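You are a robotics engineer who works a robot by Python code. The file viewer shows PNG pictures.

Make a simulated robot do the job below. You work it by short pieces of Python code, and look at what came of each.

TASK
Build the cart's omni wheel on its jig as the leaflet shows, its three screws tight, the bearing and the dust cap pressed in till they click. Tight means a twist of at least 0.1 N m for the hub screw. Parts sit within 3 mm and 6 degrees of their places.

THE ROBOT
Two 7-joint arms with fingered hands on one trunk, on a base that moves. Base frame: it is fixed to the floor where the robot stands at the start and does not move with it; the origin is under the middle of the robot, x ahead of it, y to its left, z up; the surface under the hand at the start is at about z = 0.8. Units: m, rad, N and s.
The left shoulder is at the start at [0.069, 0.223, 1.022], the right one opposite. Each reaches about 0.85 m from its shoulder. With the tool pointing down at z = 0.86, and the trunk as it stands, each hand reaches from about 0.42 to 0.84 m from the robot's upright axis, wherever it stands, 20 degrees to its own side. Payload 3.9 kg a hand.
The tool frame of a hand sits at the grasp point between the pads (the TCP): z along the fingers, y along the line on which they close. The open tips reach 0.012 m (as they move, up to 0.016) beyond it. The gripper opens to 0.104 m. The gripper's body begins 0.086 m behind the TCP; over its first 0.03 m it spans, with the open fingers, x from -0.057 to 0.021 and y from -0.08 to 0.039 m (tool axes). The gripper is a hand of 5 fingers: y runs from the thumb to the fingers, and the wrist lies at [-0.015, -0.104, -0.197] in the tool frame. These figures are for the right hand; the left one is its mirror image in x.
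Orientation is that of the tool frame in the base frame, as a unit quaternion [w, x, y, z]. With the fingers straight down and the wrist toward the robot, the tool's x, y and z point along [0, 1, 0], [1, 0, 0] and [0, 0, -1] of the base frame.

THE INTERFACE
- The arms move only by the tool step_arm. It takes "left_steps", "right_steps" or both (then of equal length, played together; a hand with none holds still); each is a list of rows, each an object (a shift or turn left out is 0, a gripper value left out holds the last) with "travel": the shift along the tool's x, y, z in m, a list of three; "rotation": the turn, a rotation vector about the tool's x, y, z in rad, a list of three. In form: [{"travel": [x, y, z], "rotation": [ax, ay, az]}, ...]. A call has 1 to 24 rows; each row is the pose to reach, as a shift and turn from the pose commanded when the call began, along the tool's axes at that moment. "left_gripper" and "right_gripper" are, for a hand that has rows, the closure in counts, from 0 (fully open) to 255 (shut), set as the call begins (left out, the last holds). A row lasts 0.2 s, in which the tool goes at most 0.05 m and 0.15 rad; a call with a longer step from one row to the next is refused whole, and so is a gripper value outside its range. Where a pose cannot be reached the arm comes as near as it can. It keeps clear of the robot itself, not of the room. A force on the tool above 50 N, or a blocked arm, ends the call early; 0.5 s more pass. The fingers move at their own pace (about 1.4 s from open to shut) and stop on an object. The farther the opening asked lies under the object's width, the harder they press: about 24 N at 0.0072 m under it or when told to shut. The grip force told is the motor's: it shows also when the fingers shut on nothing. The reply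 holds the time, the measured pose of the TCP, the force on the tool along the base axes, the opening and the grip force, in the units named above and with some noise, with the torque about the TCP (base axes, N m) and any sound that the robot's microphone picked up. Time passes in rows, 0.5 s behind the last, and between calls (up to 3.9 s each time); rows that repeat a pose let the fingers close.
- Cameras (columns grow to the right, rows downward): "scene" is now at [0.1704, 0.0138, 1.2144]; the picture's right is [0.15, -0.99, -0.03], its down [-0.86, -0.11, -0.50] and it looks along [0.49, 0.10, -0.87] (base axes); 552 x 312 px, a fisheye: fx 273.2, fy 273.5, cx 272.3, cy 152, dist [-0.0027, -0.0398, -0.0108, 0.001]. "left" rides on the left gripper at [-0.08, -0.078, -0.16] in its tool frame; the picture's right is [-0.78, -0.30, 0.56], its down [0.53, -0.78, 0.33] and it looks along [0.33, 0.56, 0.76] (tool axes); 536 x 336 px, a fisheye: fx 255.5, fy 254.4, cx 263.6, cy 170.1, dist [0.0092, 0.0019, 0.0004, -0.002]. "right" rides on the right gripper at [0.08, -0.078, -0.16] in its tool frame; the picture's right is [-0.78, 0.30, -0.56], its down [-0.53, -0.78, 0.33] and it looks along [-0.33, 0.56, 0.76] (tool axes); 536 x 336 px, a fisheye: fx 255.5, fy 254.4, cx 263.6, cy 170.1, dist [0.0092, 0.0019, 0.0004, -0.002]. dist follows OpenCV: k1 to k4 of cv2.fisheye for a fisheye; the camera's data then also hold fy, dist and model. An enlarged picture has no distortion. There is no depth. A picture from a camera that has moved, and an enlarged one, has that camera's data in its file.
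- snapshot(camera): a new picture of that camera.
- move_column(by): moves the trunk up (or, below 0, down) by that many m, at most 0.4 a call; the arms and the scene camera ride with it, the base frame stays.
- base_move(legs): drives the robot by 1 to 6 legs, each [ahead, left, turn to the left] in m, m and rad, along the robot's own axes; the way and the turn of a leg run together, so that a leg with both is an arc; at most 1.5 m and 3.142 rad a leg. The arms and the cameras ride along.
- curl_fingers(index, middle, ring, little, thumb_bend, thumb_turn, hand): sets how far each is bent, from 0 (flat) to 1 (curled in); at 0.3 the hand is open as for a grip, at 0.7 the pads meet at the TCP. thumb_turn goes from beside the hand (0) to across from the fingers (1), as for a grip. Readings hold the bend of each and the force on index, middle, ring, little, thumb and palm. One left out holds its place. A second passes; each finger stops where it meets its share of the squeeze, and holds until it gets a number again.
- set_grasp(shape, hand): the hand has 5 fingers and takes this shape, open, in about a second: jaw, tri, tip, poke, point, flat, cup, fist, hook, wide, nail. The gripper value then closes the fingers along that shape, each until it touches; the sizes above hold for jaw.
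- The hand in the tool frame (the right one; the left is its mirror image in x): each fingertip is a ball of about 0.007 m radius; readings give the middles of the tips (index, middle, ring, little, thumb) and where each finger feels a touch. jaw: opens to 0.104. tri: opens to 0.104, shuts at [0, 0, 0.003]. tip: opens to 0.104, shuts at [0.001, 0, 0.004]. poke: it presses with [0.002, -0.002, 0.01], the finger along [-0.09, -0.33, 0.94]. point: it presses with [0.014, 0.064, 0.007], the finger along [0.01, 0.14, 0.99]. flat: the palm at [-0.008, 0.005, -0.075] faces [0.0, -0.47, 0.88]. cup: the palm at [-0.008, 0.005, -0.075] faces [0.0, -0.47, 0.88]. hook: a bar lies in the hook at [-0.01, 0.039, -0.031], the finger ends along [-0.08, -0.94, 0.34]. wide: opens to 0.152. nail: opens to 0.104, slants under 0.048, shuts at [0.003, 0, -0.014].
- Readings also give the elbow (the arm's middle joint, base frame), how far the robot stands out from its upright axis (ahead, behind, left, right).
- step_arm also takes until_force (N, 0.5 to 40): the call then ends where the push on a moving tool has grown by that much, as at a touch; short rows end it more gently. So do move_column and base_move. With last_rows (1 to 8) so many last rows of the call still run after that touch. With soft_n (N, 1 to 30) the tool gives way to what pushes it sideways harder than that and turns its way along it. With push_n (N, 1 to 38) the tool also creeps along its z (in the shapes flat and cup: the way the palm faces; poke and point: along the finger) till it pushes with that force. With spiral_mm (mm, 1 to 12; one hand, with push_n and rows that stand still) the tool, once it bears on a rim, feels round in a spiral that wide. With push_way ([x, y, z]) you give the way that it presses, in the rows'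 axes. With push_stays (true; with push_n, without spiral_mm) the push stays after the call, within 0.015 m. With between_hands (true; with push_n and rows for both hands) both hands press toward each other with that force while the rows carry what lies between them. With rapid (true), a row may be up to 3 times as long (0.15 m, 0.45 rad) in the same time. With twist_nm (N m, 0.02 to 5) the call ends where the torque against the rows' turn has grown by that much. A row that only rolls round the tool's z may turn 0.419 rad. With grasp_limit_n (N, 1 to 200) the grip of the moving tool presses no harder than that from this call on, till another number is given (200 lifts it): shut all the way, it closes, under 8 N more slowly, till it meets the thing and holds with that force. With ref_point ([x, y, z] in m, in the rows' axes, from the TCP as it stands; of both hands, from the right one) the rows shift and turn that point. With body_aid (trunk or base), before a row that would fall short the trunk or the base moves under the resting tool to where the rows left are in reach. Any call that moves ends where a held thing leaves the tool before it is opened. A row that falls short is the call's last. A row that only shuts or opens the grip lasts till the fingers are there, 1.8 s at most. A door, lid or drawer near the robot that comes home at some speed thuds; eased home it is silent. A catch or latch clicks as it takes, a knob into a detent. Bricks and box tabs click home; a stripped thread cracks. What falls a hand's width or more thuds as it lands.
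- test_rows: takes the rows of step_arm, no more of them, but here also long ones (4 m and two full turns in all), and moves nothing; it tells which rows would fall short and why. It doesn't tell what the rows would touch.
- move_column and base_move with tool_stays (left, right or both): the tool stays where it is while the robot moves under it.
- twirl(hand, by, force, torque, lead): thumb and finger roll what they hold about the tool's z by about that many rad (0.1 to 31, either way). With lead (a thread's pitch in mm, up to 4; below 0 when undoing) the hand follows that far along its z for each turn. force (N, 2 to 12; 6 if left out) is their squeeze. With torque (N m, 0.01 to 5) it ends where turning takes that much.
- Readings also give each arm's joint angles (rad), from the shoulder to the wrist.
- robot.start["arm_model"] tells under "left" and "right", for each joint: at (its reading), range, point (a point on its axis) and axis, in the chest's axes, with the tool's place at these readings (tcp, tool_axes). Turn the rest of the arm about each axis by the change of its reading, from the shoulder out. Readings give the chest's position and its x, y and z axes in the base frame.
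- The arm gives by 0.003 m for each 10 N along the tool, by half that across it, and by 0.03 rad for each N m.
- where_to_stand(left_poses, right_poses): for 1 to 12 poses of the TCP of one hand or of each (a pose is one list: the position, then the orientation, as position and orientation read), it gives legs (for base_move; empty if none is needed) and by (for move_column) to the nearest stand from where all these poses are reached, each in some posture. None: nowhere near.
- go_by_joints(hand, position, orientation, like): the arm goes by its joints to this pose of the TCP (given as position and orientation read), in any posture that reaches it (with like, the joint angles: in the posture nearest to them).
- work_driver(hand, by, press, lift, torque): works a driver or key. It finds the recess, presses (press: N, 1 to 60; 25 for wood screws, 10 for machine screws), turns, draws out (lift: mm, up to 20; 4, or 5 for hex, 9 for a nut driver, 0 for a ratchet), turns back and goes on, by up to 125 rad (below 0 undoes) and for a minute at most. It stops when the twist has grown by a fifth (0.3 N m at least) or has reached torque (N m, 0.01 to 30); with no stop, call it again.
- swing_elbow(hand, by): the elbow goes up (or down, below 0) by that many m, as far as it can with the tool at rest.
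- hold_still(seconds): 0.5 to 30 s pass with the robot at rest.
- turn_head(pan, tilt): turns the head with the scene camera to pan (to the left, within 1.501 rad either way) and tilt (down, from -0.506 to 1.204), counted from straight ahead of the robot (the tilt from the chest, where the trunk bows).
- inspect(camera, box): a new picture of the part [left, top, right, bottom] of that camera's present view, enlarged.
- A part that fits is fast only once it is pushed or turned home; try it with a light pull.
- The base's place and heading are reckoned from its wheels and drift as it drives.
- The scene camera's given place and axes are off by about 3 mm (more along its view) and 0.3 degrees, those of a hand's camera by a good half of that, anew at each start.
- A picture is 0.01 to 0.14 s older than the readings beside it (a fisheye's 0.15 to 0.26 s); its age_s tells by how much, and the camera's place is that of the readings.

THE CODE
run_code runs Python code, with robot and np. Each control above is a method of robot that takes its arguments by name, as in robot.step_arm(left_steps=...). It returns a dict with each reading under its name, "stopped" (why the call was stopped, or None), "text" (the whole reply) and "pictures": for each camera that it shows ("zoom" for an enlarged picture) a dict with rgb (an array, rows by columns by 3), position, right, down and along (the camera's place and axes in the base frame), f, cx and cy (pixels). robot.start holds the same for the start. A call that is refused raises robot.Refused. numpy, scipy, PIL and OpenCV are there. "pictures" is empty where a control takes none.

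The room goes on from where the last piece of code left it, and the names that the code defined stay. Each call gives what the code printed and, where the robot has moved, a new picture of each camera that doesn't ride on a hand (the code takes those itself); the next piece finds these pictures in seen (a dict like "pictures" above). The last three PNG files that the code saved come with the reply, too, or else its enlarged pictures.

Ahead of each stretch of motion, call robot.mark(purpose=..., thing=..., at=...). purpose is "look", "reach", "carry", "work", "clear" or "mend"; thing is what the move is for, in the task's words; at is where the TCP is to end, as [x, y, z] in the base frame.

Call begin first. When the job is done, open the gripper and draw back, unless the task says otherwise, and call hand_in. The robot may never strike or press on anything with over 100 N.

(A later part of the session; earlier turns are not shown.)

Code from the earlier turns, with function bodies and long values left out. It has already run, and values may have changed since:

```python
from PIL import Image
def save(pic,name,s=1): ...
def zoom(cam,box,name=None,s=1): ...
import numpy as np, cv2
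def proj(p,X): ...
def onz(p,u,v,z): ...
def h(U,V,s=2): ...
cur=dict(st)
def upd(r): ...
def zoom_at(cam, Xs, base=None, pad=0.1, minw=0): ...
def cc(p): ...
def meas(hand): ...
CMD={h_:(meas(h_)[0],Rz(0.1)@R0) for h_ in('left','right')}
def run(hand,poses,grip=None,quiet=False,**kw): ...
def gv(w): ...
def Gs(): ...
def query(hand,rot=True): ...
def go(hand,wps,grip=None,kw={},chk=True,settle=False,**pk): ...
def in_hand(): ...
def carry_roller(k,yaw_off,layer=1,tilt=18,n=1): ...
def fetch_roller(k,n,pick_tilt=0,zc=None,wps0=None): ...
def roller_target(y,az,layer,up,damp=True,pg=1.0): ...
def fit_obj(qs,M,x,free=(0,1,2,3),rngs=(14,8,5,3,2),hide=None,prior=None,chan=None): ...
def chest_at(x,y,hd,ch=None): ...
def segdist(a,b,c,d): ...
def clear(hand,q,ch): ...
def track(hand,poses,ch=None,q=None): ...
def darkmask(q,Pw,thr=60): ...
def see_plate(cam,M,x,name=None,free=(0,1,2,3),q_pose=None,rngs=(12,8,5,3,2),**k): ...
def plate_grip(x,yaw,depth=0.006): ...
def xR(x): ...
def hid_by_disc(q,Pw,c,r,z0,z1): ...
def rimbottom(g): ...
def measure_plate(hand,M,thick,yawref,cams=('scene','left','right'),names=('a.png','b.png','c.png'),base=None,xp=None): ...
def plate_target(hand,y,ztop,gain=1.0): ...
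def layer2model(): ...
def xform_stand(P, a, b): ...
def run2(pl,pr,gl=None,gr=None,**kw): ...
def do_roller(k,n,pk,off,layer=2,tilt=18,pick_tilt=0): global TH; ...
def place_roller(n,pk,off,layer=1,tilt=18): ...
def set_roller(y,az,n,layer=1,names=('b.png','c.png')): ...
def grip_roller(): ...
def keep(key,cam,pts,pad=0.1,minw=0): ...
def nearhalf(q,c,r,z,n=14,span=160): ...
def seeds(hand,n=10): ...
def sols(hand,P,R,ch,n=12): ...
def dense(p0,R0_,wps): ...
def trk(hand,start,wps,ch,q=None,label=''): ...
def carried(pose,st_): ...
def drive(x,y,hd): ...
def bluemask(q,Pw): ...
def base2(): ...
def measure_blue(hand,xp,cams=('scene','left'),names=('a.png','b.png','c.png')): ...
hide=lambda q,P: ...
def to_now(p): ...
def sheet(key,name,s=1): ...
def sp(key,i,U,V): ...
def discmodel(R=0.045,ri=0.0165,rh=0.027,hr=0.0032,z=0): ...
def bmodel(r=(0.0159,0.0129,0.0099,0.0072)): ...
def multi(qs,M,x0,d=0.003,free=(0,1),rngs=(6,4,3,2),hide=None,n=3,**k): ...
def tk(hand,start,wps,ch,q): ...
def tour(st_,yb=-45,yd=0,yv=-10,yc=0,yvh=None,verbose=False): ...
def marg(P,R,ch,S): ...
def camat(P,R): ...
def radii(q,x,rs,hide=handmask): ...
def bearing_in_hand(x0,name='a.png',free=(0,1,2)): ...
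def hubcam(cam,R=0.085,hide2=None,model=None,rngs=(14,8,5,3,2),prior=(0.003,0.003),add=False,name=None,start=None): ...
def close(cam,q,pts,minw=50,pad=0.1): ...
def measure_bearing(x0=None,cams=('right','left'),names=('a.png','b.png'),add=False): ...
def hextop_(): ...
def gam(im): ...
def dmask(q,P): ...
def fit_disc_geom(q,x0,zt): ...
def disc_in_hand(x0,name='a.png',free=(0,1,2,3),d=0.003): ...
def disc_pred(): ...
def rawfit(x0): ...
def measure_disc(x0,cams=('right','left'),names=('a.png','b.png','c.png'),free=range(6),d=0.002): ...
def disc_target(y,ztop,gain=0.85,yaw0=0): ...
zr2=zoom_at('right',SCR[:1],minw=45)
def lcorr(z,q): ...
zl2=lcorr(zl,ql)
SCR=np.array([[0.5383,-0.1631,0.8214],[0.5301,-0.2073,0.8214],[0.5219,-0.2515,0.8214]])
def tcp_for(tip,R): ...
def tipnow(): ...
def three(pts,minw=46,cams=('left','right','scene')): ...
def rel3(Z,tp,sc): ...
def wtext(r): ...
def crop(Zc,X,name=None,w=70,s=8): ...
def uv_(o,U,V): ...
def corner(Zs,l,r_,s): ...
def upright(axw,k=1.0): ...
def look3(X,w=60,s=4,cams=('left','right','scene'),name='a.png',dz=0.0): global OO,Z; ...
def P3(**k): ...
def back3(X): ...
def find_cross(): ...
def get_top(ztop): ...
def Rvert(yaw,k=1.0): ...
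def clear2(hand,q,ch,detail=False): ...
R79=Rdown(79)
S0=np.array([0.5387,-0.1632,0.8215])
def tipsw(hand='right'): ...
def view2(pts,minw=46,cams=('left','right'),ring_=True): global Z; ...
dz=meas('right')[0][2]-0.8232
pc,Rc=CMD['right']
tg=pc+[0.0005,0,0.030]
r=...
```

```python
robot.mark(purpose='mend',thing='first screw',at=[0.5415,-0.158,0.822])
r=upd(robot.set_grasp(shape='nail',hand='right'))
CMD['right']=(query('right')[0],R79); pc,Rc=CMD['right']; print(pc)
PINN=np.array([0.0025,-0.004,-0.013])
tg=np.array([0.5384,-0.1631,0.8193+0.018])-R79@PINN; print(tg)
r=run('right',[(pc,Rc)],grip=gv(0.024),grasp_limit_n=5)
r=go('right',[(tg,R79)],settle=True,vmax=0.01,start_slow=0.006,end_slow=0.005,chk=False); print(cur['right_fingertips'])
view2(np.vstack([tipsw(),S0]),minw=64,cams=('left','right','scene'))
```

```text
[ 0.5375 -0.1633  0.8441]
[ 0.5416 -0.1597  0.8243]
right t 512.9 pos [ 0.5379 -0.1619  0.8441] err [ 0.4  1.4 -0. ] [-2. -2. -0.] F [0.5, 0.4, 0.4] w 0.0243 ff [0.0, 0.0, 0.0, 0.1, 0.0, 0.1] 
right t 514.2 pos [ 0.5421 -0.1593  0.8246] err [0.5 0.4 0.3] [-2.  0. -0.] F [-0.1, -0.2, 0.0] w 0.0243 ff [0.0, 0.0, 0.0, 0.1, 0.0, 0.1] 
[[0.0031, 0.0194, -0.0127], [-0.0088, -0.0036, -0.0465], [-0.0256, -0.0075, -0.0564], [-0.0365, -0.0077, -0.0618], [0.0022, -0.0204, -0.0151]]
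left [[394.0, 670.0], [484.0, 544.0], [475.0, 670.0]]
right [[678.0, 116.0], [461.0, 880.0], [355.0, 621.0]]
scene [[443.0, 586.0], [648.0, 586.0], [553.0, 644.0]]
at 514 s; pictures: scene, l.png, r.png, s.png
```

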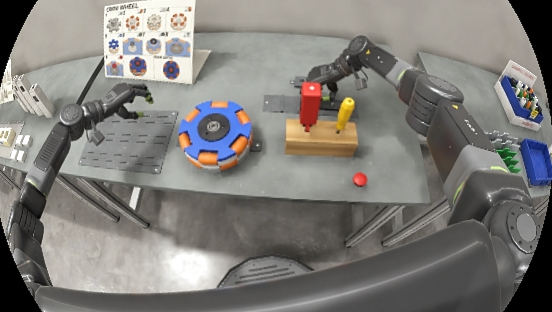

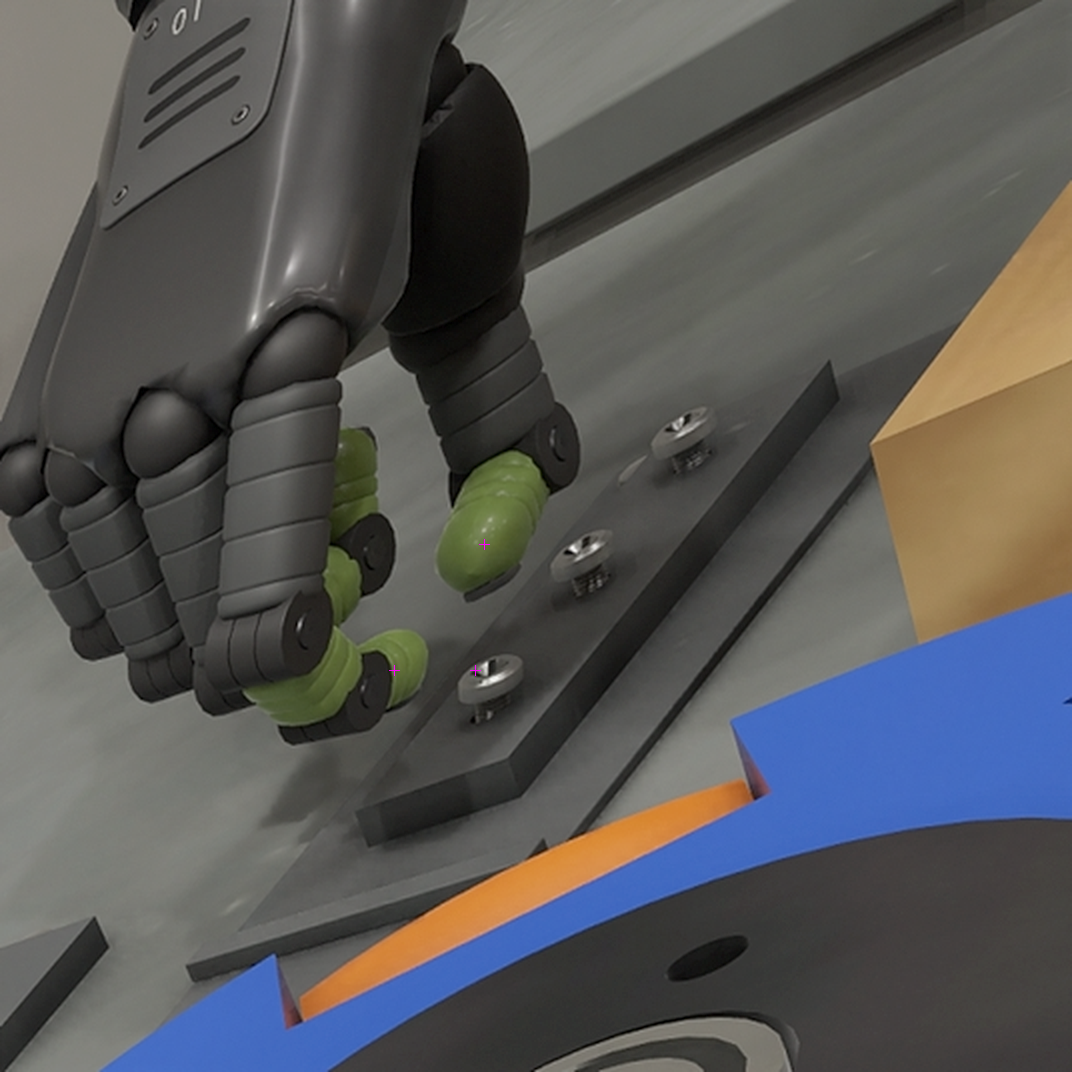

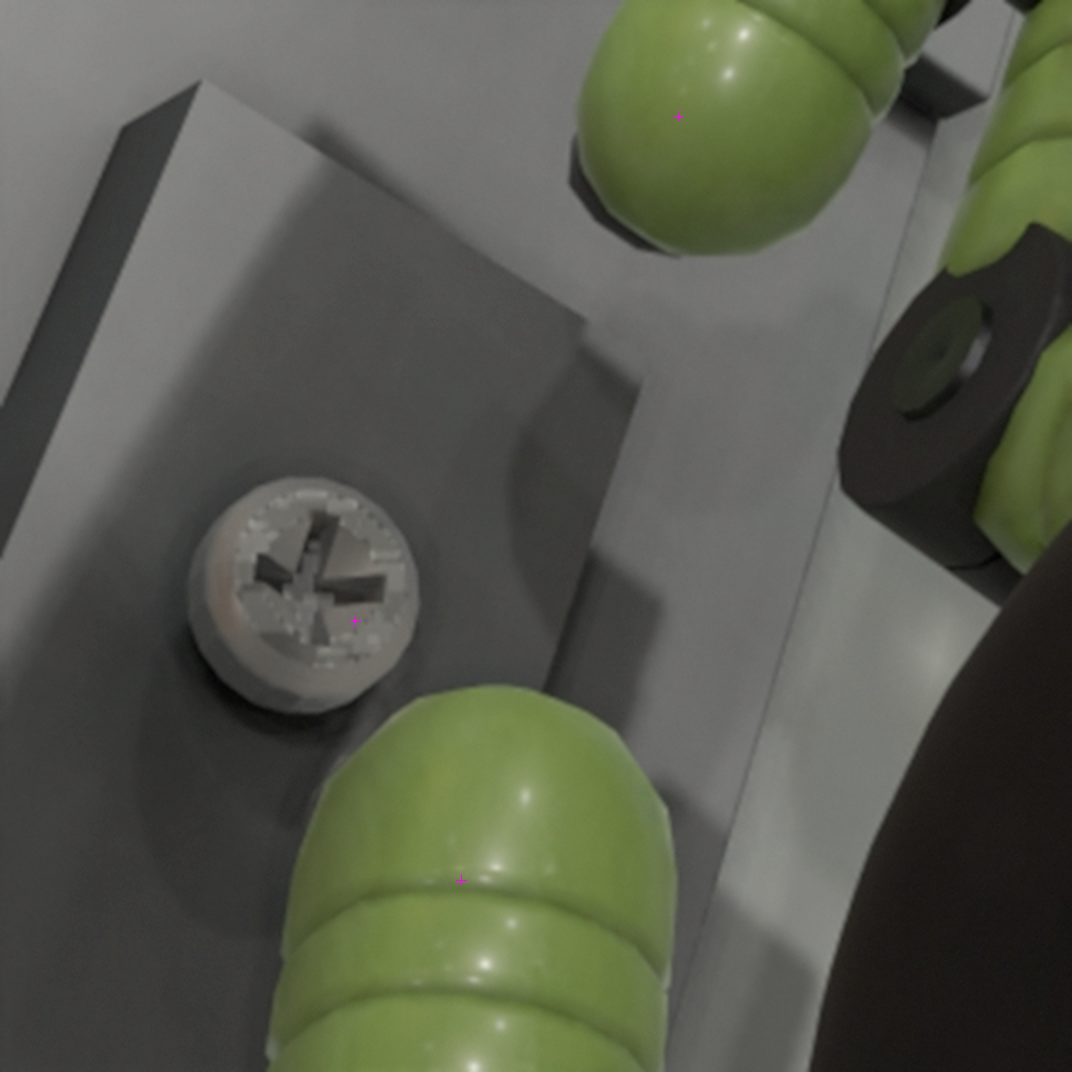

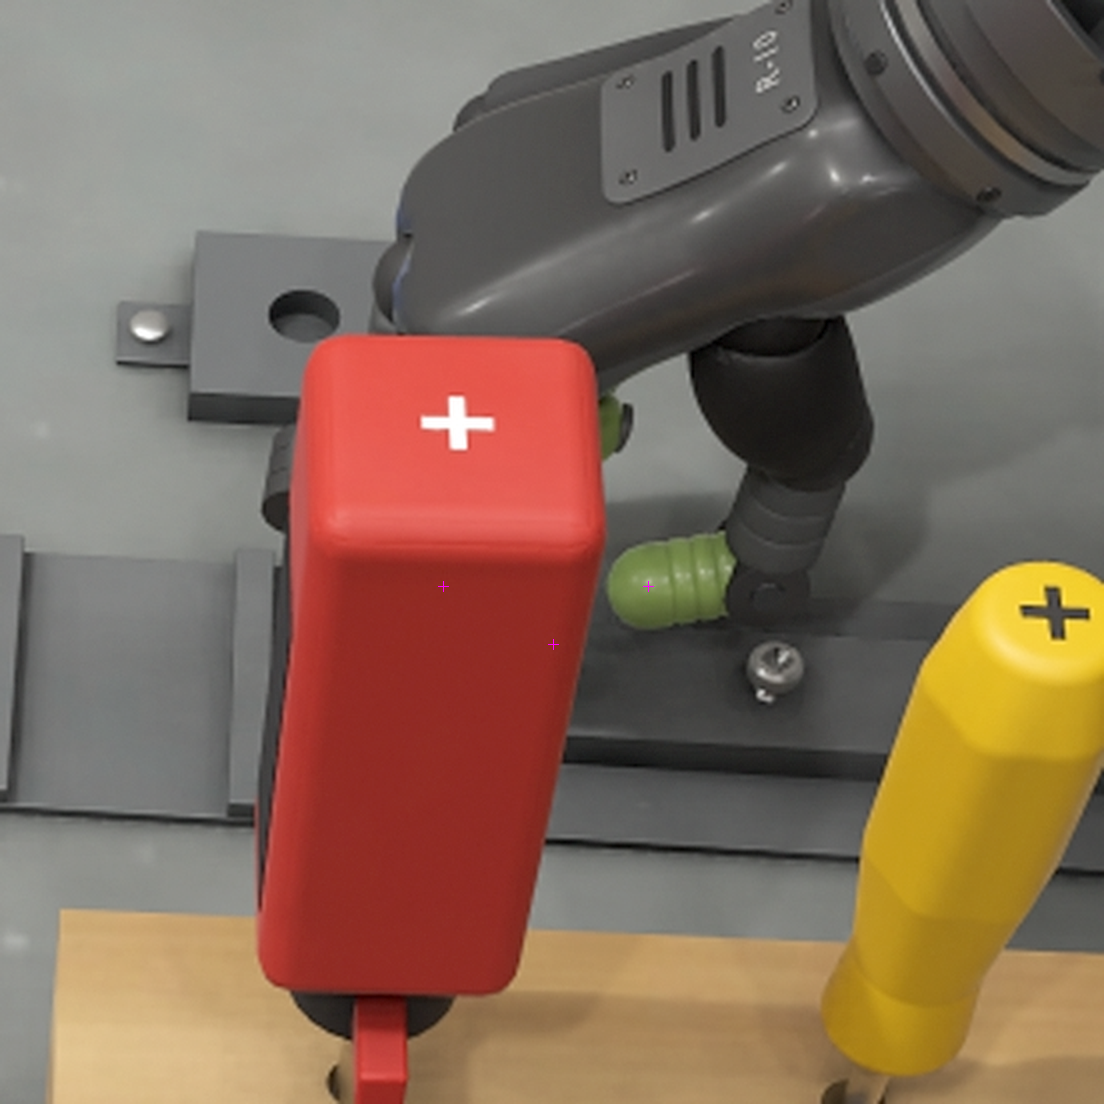

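```python
pc,Rc=CMD['right']
H0=np.array([0.5384,-0.1631,0.8123])
robot.mark(purpose='mend',thing='first screw',at=[0.5384,-0.1631,0.824])
r=go('right',[(np.array([H0[0],H0[1],0.845]),R79)],vmax=0.012,start_slow=0.01,end_slow=0.01,chk=False)
r=upd(robot.set_grasp(shape='tri',hand='right'))
r=run('right',[CMD['right']],grip=gv(0.022),grasp_limit_n=4)
r=go('right',[(np.array([H0[0],H0[1],0.8285]),R79)],settle=True,vmax=0.008,start_slow=0.006,end_slow=0.004,chk=False); print(cur['right_fingertips'])
def tips3():
    p,R=meas('right'); return p+np.array(cur['right_fingertips'])[[0,1,4]]@R.T
view2(np.vstack([tips3(),H0+[0,0,0.0092]]),minw=64)
```

```text
right t 515.1 pos [ 0.5385 -0.1627  0.8433] err [ 0.1  0.4 -1.7] [-2. -2. -0.] F [0.1, 0.2, -0.5] w 0.0243 ff [0.1, 0.0, 0.1, 0.0, 0.0, 0.1] 
right t 519.4 pos [ 0.5386 -0.1628  0.8435] err [ 0.2  0.3 -1.5] [-2. -2. -0.] F [0.2, -0.1, 0.3] w 0.0217 ff [0.1, 0.1, 0.0, 0.1, 0.0, 0.0] 
right t 520.7 pos [ 0.5405 -0.1615  0.8284] err [ 2.1  1.6 -0.1] [-2.  0. -0.] F [0.1, 0.6, -0.5] w 0.0221 ff [0.0, 0.1, 0.0, 0.1, 0.0, 0.1] 
[[0.0086, 0.0186, 0.0044], [-0.0083, 0.0185, 0.0033], [-0.0249, -0.0067, -0.0547], [-0.0366, -0.008, -0.0617], [-0.0006, -0.0192, 0.0027]]
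left [[474.0, 639.0], [384.0, 666.0], [516.0, 537.0], [493.0, 602.0]]
right [[425.0, 119.0], [690.0, 278.0], [344.0, 882.0], [377.0, 546.0]]
at 521 s; pictures: scene, l.png, r.png
```

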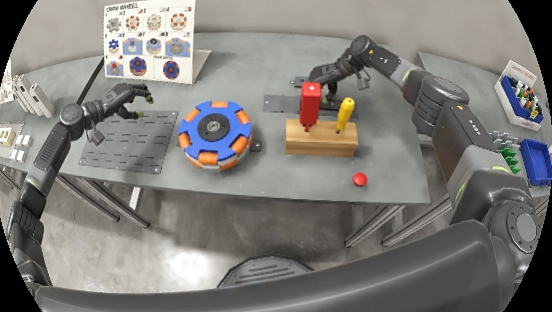

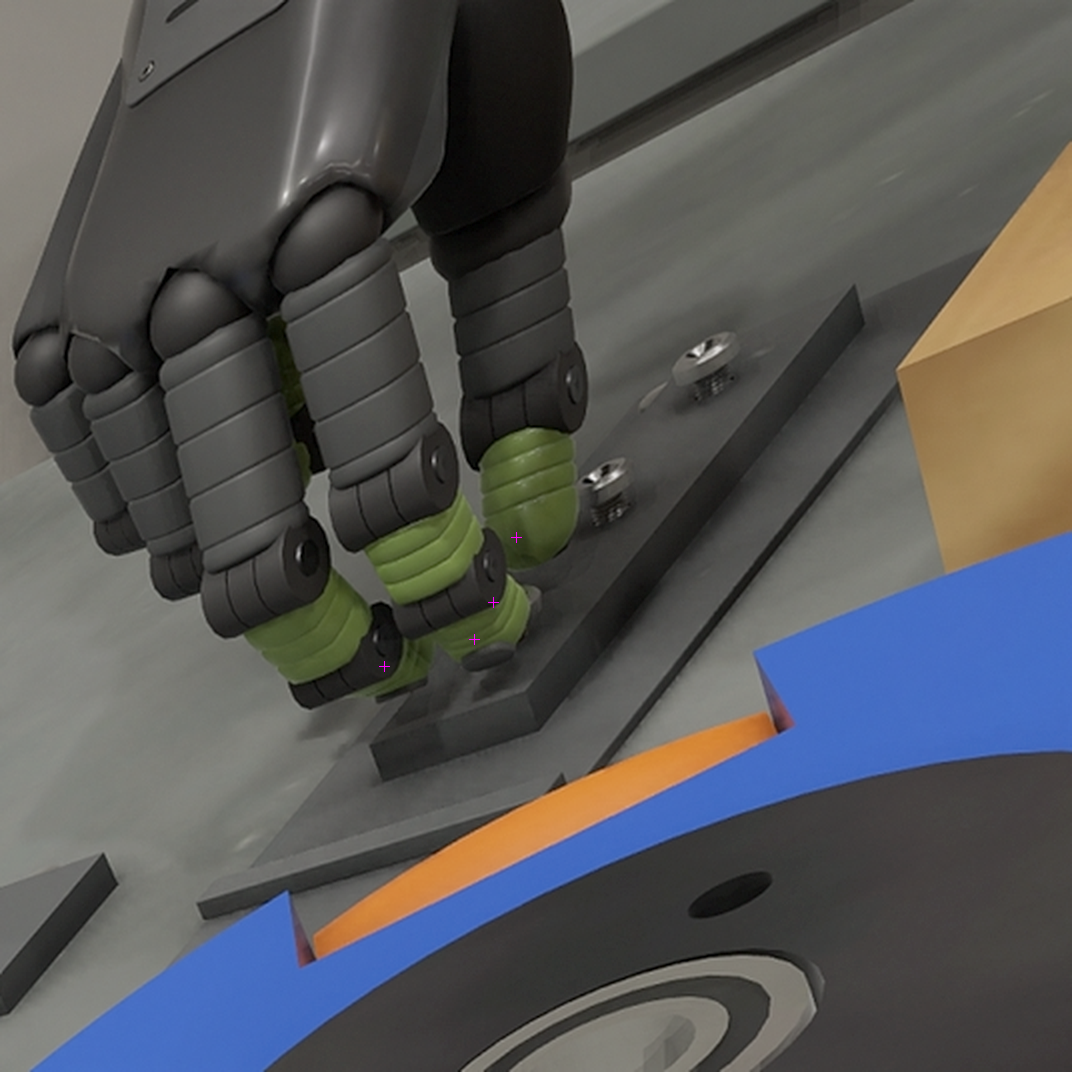

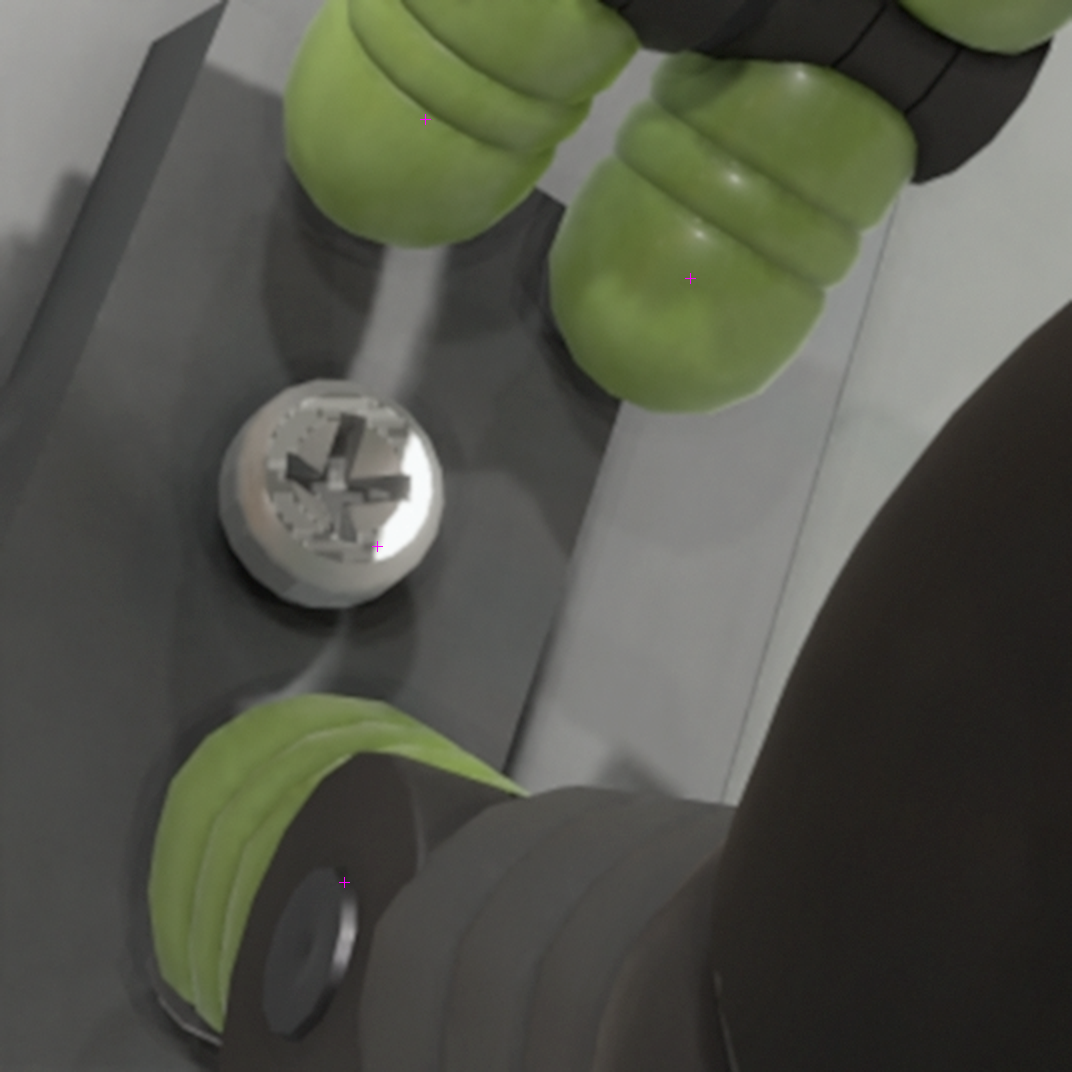

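```python
q_=cc(zr2); ZP=0.8123
A_=onz(q_,*h(391,334),ZP); B_=onz(q_,*h(282,529),ZP); Sx=onz(q_,*h(541,520),0.8215); E_=onz(q_,*h(440,634),ZP)
print(A_,B_,Sx,np.linalg.norm(A_-B_))
u_=(E_-B_)/np.linalg.norm(E_-B_); print('row dir',np.degrees(np.arctan2(u_[1],u_[0])),'rel',np.dot(Sx-(A_+B_)/2,u_),np.cross(u_,Sx-(A_+B_)/2)[2])
A2=onz(zl2,*h(181,930),ZP); B2=onz(zl2,*h(388,859),ZP); C2=onz(zl2,*h(824,317),ZP); print(A2,B2,C2,np.linalg.norm(C2-B2),np.degrees(np.arctan2(*(C2-B2)[[1,0]])))
z=zoom_at('right',np.array([A_,B_,SCR[1]]),minw=100); save(z,'r.png',2); print((proj(cc(z),[A_,B_])+0.5)*2-0.5)
```

```text
[ 0.5573 -0.1415  0.8123] [ 0.5278 -0.1359  0.8123] [ 0.5381 -0.1631  0.8215] 0.029997420808408098
row dir -100.84200602107695 rel 0.024822387381036176 0.000276158284560824
[ 0.5574 -0.1409  0.8123] [ 0.5279 -0.1351  0.8123] [ 0.5025 -0.2736  0.8123] 0.14082963510600127 -100.40525617160779
[[709.9436 222.0686]
 [440.5217  52.9885]]
at 521 s; pictures: r.png
```

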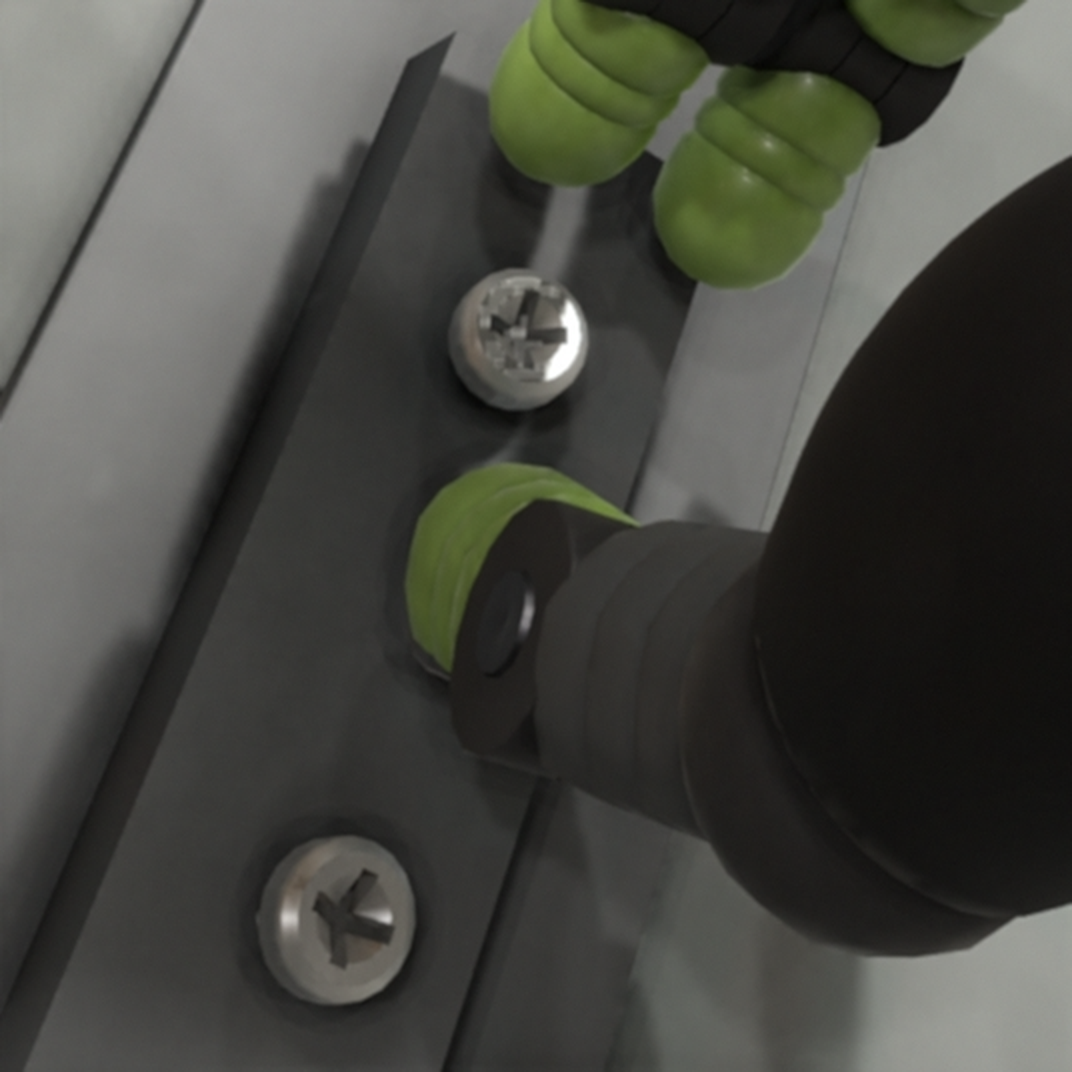

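```python
r_=robot.inspect(camera='right',box=[200,200,260,260]); print(r_.keys(), r_['text'][:300], {k:v for k,v in r_['pictures']['zoom'].items() if k!='rgb'})
for k in range(3):
    s_=robot.snapshot(camera='right')['pictures']['right']; print(s_['position'],s_['along'])
p,R=meas('right'); print(p+R@[0.08,-0.078,-0.16])
```

```text
dict_keys(['stopped', 'text', '7.83 times; it has an f, cx and cy of its own', 'pictures']) 7.83 times; it has an f, cx and cy of its own {'position': array([ 0.4456, -0.2218,  0.9893]), 'right': array([0.8182, 0.1439, 0.5566]), 'down': array([ 0.3779, -0.8643, -0.3321]), 'along': array([ 0.4332,  0.4821, -0.7615]), 'f': 1999.5, 'cx': 546.9, 'cy': -226.2, 'age_s': 0.163}
[ 0.4456 -0.2218  0.9893] [ 0.4332  0.4821 -0.7615]
[ 0.4456 -0.2218  0.9893] [ 0.4332  0.4821 -0.7615]
[ 0.4456 -0.2218  0.9893] [ 0.4332  0.4821 -0.7615]
[ 0.4471 -0.2224  0.9885]
at 521 s; pictures: 1500_zoom.png
```

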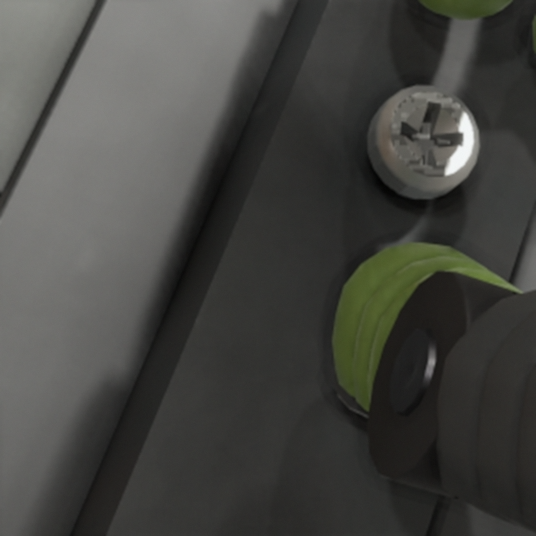

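```python
q_=cc(z); Bt=np.array([0.5279,-0.1353,ZP]); ur=np.array([np.cos(np.radians(-100.55)),np.sin(np.radians(-100.55)),0]); vr=np.array([-ur[1],ur[0],0])
HH=[Bt+0.015*vr+ur*s for s in (0.025,0.070,0.115)]; print(HH)
Bi=onz(q_,*h(454,33),ZP); S2=onz(q_,*h(354,918),0.8215); S1=onz(q_,*h(528,330),0.8218)
print('corner',(Bi-Bt)*1000,'screw2',(S2-HH[1])*1000)
dcam=((Bi-Bt)+(S2-HH[1]-[0,0,0.0092]))/2
t3=tips3(); cen=(t3[:2].mean(0)+t3[2])/2
hole_img=HH[0]+dcam; print('fingers centre - hole, tool axes',R79.T@(cen-hole_img)*1000,'lean',R79.T@(S1-hole_img)*1000)
```

```text
[array([ 0.5381, -0.1626,  0.8123]), array([ 0.5298, -0.2069,  0.8123]), array([ 0.5216, -0.2511,  0.8123])]
corner [0.7613 1.6574 0.    ] screw2 [0.8075 1.4456 9.2   ]
fingers centre - hole, tool axes [ -1.9234  -0.4373 -12.8257] lean [ 3.0367  0.0646 -9.5   ]
at 521 s; pictures: none, as the robot has not moved
```

```python
pc,Rc=CMD['right']; d=R79@[0.0026,0.0004,0]
robot.mark(purpose='mend',thing='first screw',at=list(np.round(pc+d-[0,0,0.005],3)))
r=run('right',[(pc+d+[0,0,-z_],Rc) for z_ in (0.001,0.003,0.0045,0.006,0.0075)],until_force=2.0)
CMD['right']=(query('right')[0],R79); print(CMD['right'][0],r.get('right_touch'),cur['right_fingertips'])
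def holder_view(k,name='r.png'):
    global zH
    z=zoom('right',[150,135,290,275]); z['cam']='right'; zH=cc(z)
    im=np.array(Image.fromarray(z['rgb']).resize((1072,1072),Image.LANCZOS)); im=(255*(im/255.)**0.8).astype(np.uint8)
    pts=np.vstack([tips3(),HH[k]+[0,0,0.0092],Bt])
    for u,v in (proj(zH,pts)+0.5)*2-0.5: cv2.drawMarker(im,(int(round(u)),int(round(v))),(255,0,255),cv2.MARKER_CROSS,10,1)
    save(im,name); print(np.round((proj(zH,pts)+0.5)*2-0.5).tolist())
holder_view(0)
```

```text
right t 522.2 pos [ 0.5372 -0.162   0.8239] err [0. 0. 0.] [-4.  0. -0.] F [-0.7, -0.1, 1.0] w 0.0218 ff [0.0, 0.1, 0.0, 0.0, 0.6, 0.1] STOP:stopped in row 5 (right hand): the force on the tool changed by as much as was asked; the commanded pose now lies on the row's line, as far along as t
[ 0.5364 -0.1611  0.824 ] [None, None, None, None, [0.0043, -0.0221, 0.012]] [[0.0086, 0.0186, 0.0044], [-0.0083, 0.0185, 0.0033], [-0.0249, -0.0067, -0.0547], [-0.0366, -0.008, -0.0617], [-0.0006, -0.0192, 0.0027]]
[[803.0, 398.0], [918.0, 467.0], [767.0, 728.0], [826.0, 574.0], [751.0, 351.0]]
at 522 s; pictures: scene, r.png
```

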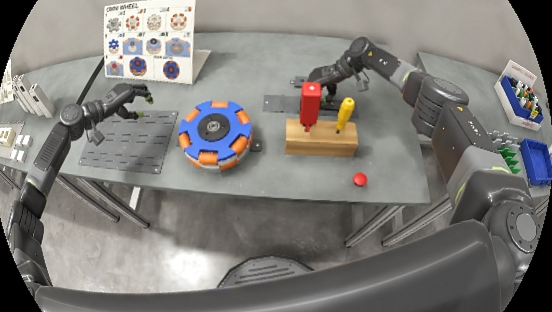

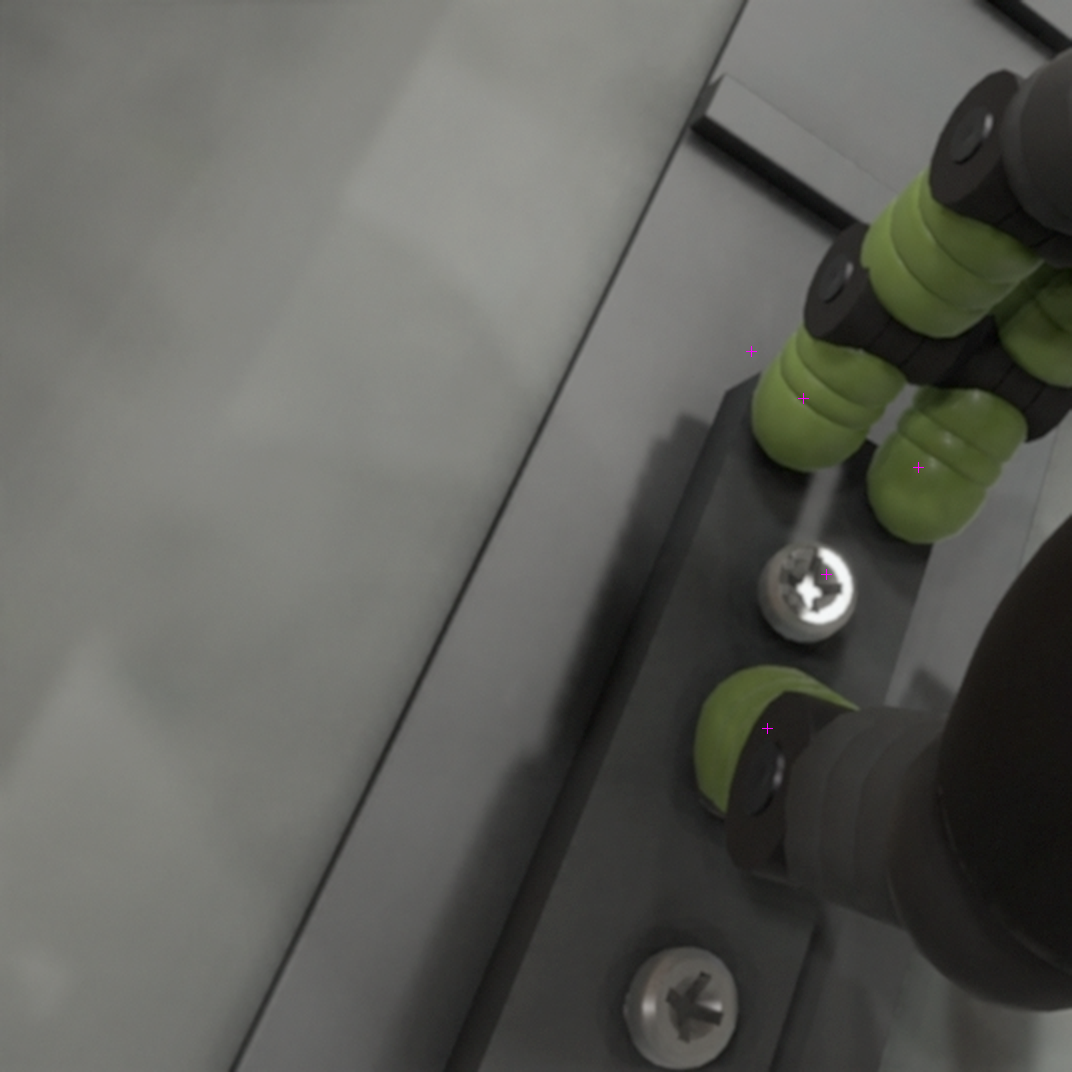

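```python
pc,Rc=CMD['right']
robot.mark(purpose='mend',thing='first screw',at=list(np.round(pc,3)))
r=run('right',[(pc+[0,0,-0.0008],Rc)]*5,grip=255,grasp_limit_n=4); print(cur['right_fingertips'],r.get('right_touch'),cur['right_mean force'])
view2(np.vstack([tips3(),HH[0]+[0,0,0.0092]]),minw=56)
```

```text
right t 524.3 pos [ 0.5369 -0.1627  0.8252] err [ 0.5 -1.6  2. ] [-2. -2. -0.] F [-0.4, -0.5, 1.1] w 0.001 ff [1.5, 3.6, 0.0, 0.0, 5.4, 0.0] 
[[0.0087, 0.0068, 0.004], [-0.0085, 0.0078, 0.0037], [-0.0256, -0.0057, -0.0615], [-0.0362, -0.0072, -0.0674], [-0.0004, -0.0097, 0.0029]] [[0.0042, 0.0044, 0.0051], [-0.0047, 0.0053, 0.0047], None, None, [0.0002, -0.0065, 0.0055]] [0.0, -0.61, 1.74]
left [[506.0, 601.0], [400.0, 641.0], [495.0, 561.0], [464.0, 600.0]]
right [[382.0, 308.0], [663.0, 456.0], [433.0, 694.0], [502.0, 518.0]]
at 524 s; pictures: scene, l.png, r.png
```

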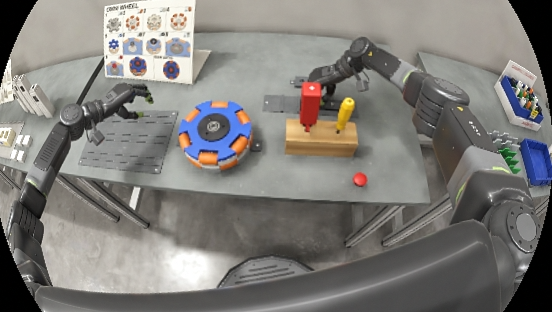

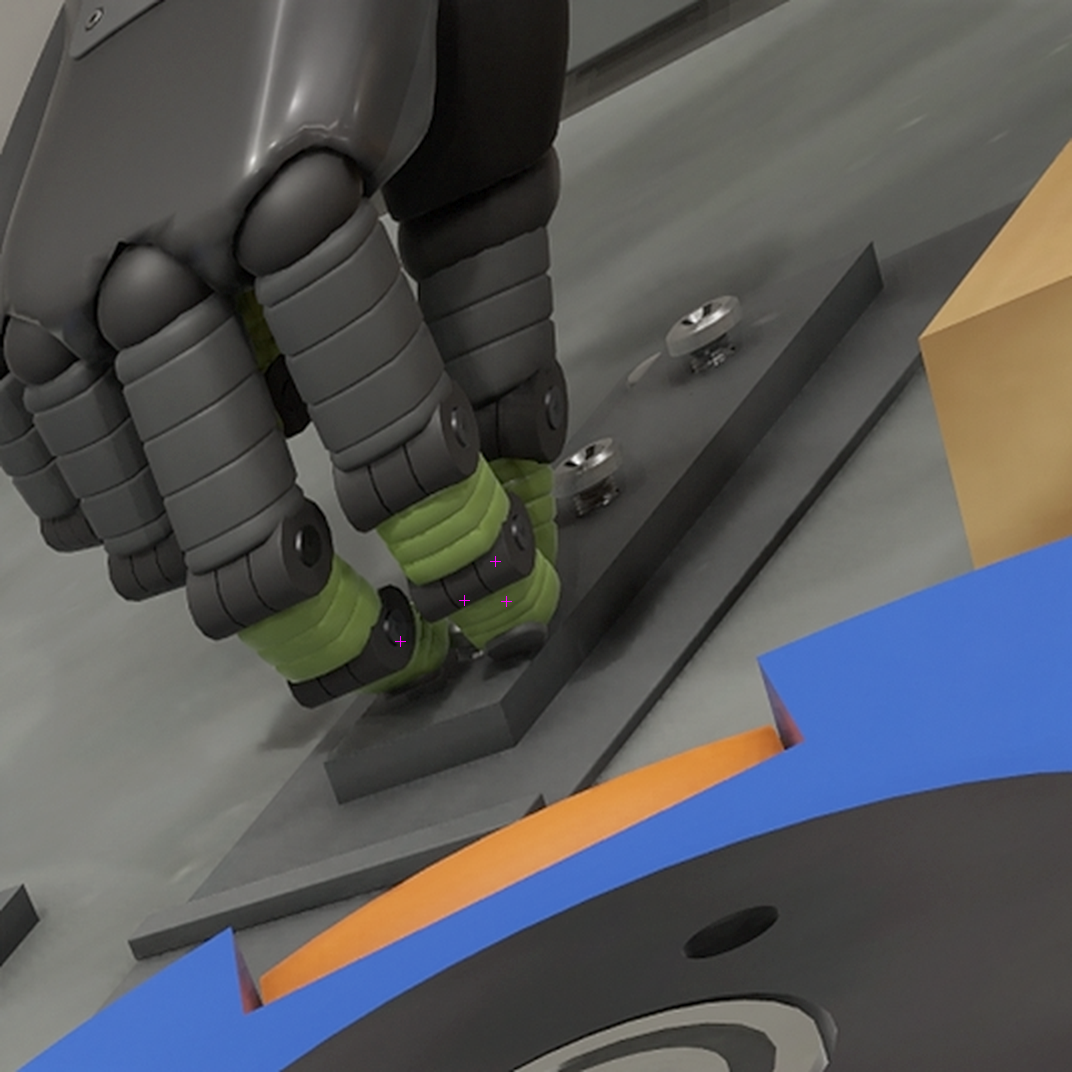

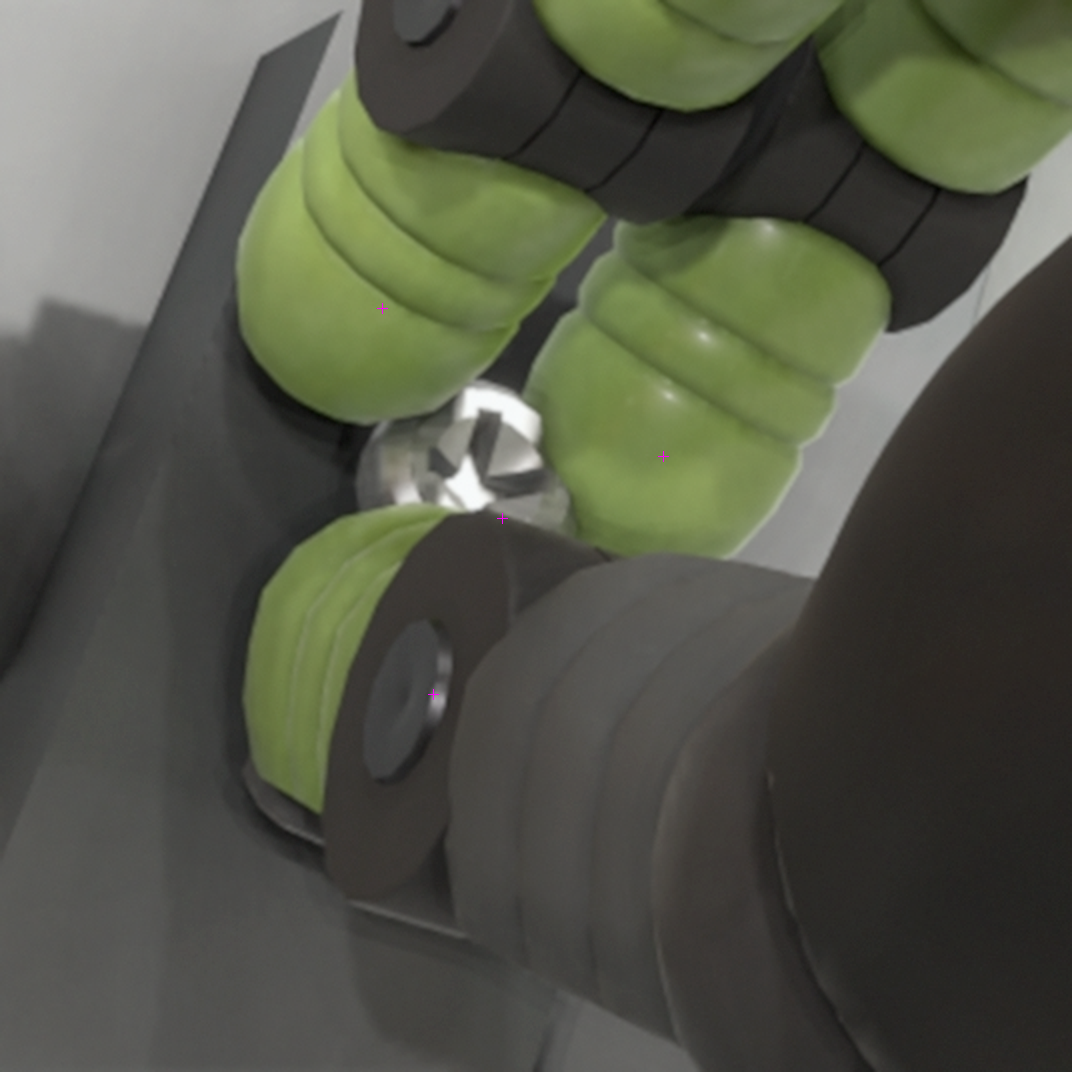

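```python
pc,Rc=CMD['right']; d=R79@[-0.0012,0,0]
robot.mark(purpose='carry',thing='first screw',at=list(np.round(pc+[0,0,0.006],3)))
r=run('right',[(pc+d*a_+[0,0,z_],Rc) for a_,z_ in ((0.5,0.0015),(1,0.0035),(1,0.006),(1,0.006))]); print(cur['right_fingertips'],r.get('right_touch'),cur['right_mean force'])
view2(np.vstack([tips3(),HH[0]+[0,0,0.0092]]),minw=56)
```

```text
right t 525.5 pos [ 0.5383 -0.1626  0.8302] err [ 0.7 -1.2  1. ] [-2.  0. -0.] F [-0.5, 0.0, 0.0] w 0.001 ff [1.9, 3.1, 0.1, 0.0, 3.9, 0.0] 
[[0.0087, 0.0068, 0.004], [-0.0085, 0.0078, 0.0037], [-0.0244, -0.0056, -0.0616], [-0.0355, -0.0067, -0.068], [0.0, -0.0083, 0.0035]] [[0.0038, 0.0045, 0.0044], [-0.0054, 0.0055, 0.0047], None, None, [0.0004, -0.0036, 0.0047]] [0.0, -0.61, 1.74]
left [[517.0, 587.0], [410.0, 629.0], [506.0, 554.0], [493.0, 608.0]]
right [[378.0, 325.0], [659.0, 474.0], [426.0, 684.0], [420.0, 549.0]]
at 526 s; pictures: scene, l.png, r.png
```

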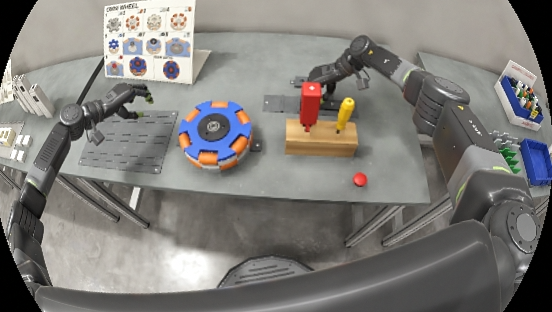

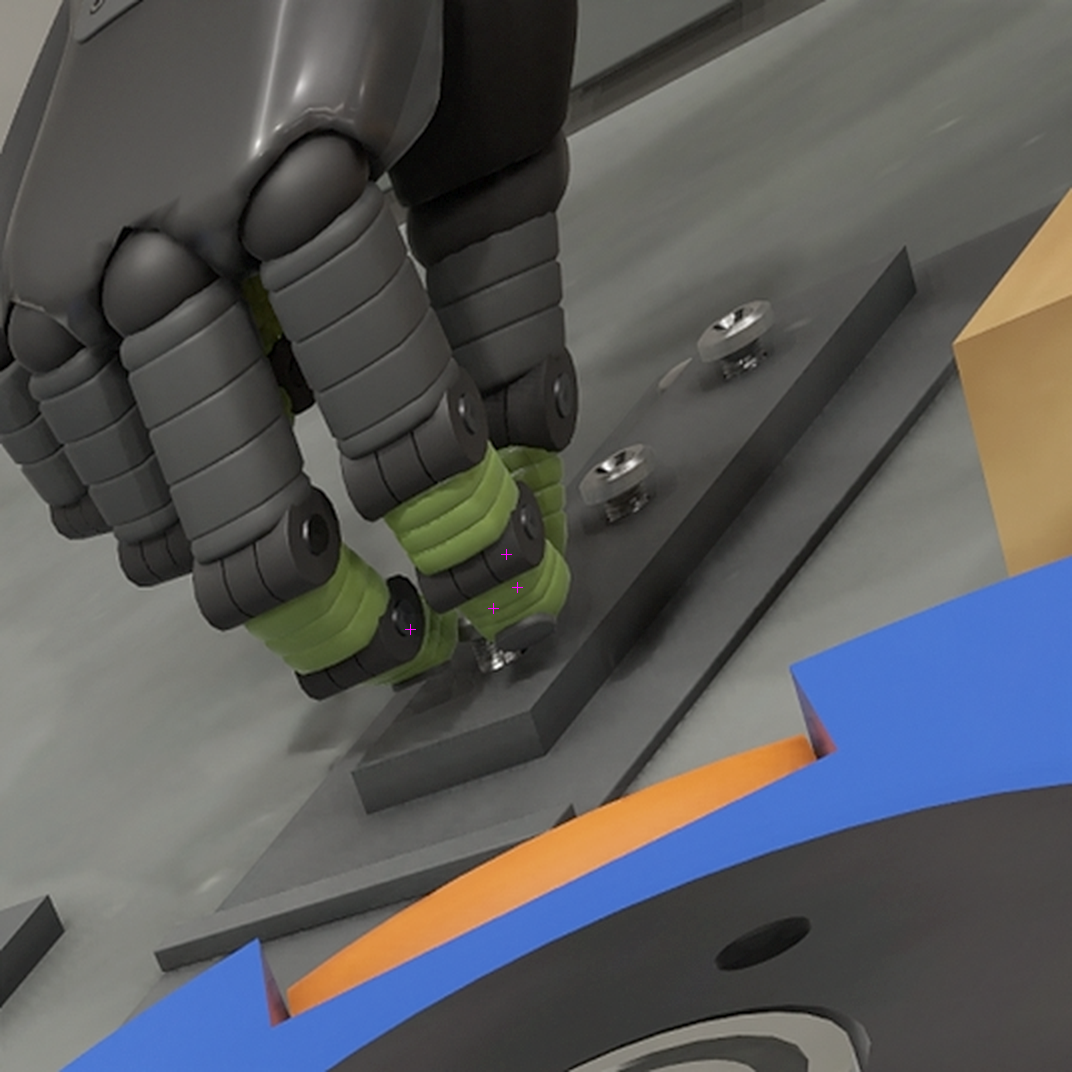

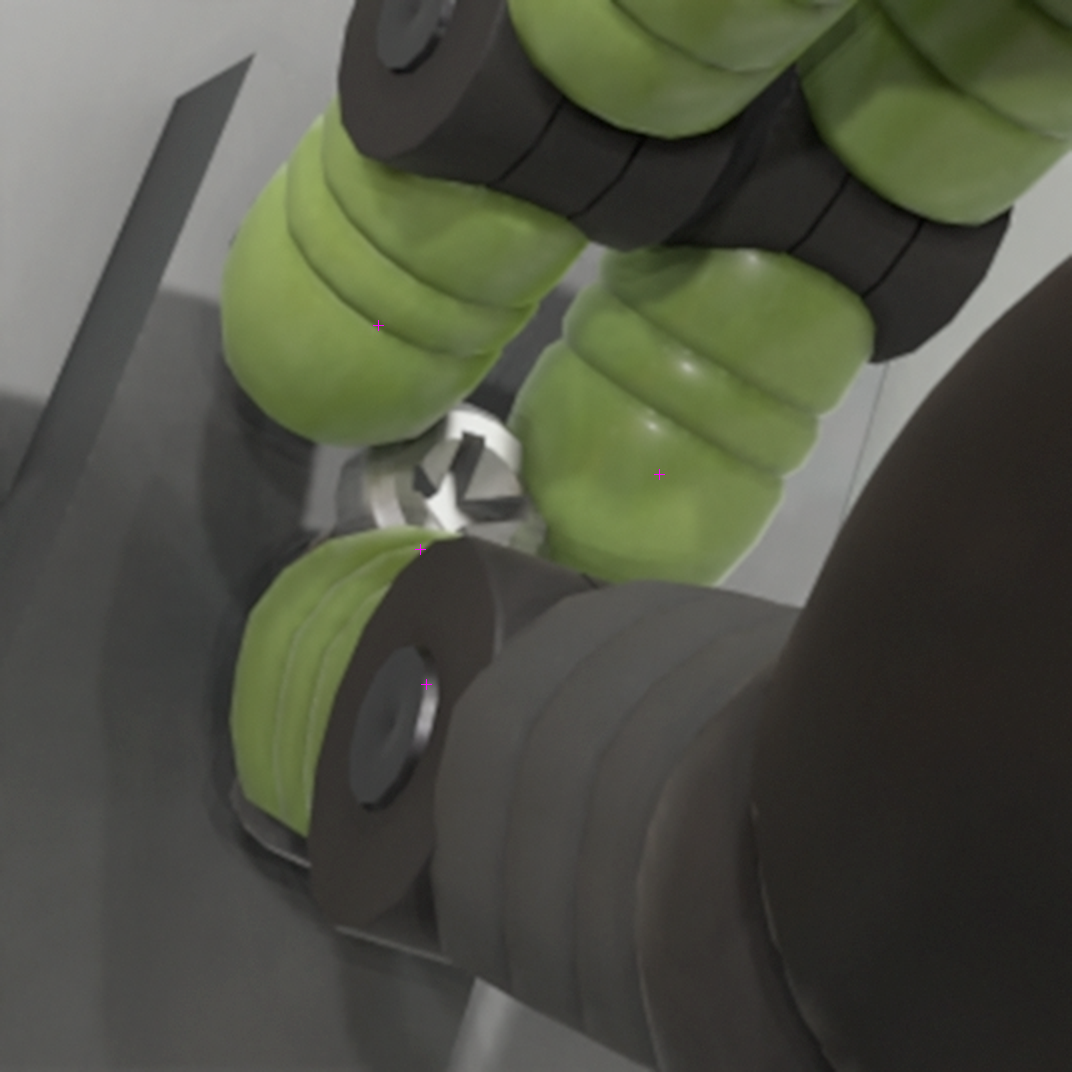

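```python
pc,Rc=CMD['right']
tg=pc+[0,0,0.022]
robot.mark(purpose='carry',thing='first screw',at=list(np.round(tg,3)))
r=go('right',[(tg,Rc)],settle=True,vmax=0.008,start_slow=0.003,end_slow=0.005,acc=0.002,chk=False); print(cur['right_fingertips'],r.get('right_touch'))
c3=tips3().mean(0)
view2(np.vstack([c3,c3-[0,0,0.019]]),minw=46)
```

```text
right t 527.2 pos [ 0.5376 -0.1605  0.8523] err [0.  0.9 1.1] [-2.  0. -0.] F [0.9, 0.3, 0.7] w 0.001 ff [1.5, 3.2, 0.0, 0.0, 3.8, 0.0] 
[[0.0087, 0.0068, 0.004], [-0.0085, 0.0078, 0.0037], [-0.0244, -0.0056, -0.0616], [-0.0355, -0.0067, -0.068], [0.0, -0.0083, 0.0035]] [[0.0038, 0.0053, 0.0051], [-0.0053, 0.0048, 0.0044], None, None, [-0.0004, -0.0024, 0.0039]]
left [[467.0, 520.0], [509.0, 642.0]]
right [[611.0, 468.0], [421.0, 543.0]]
at 527 s; pictures: scene, l.png, r.png
```

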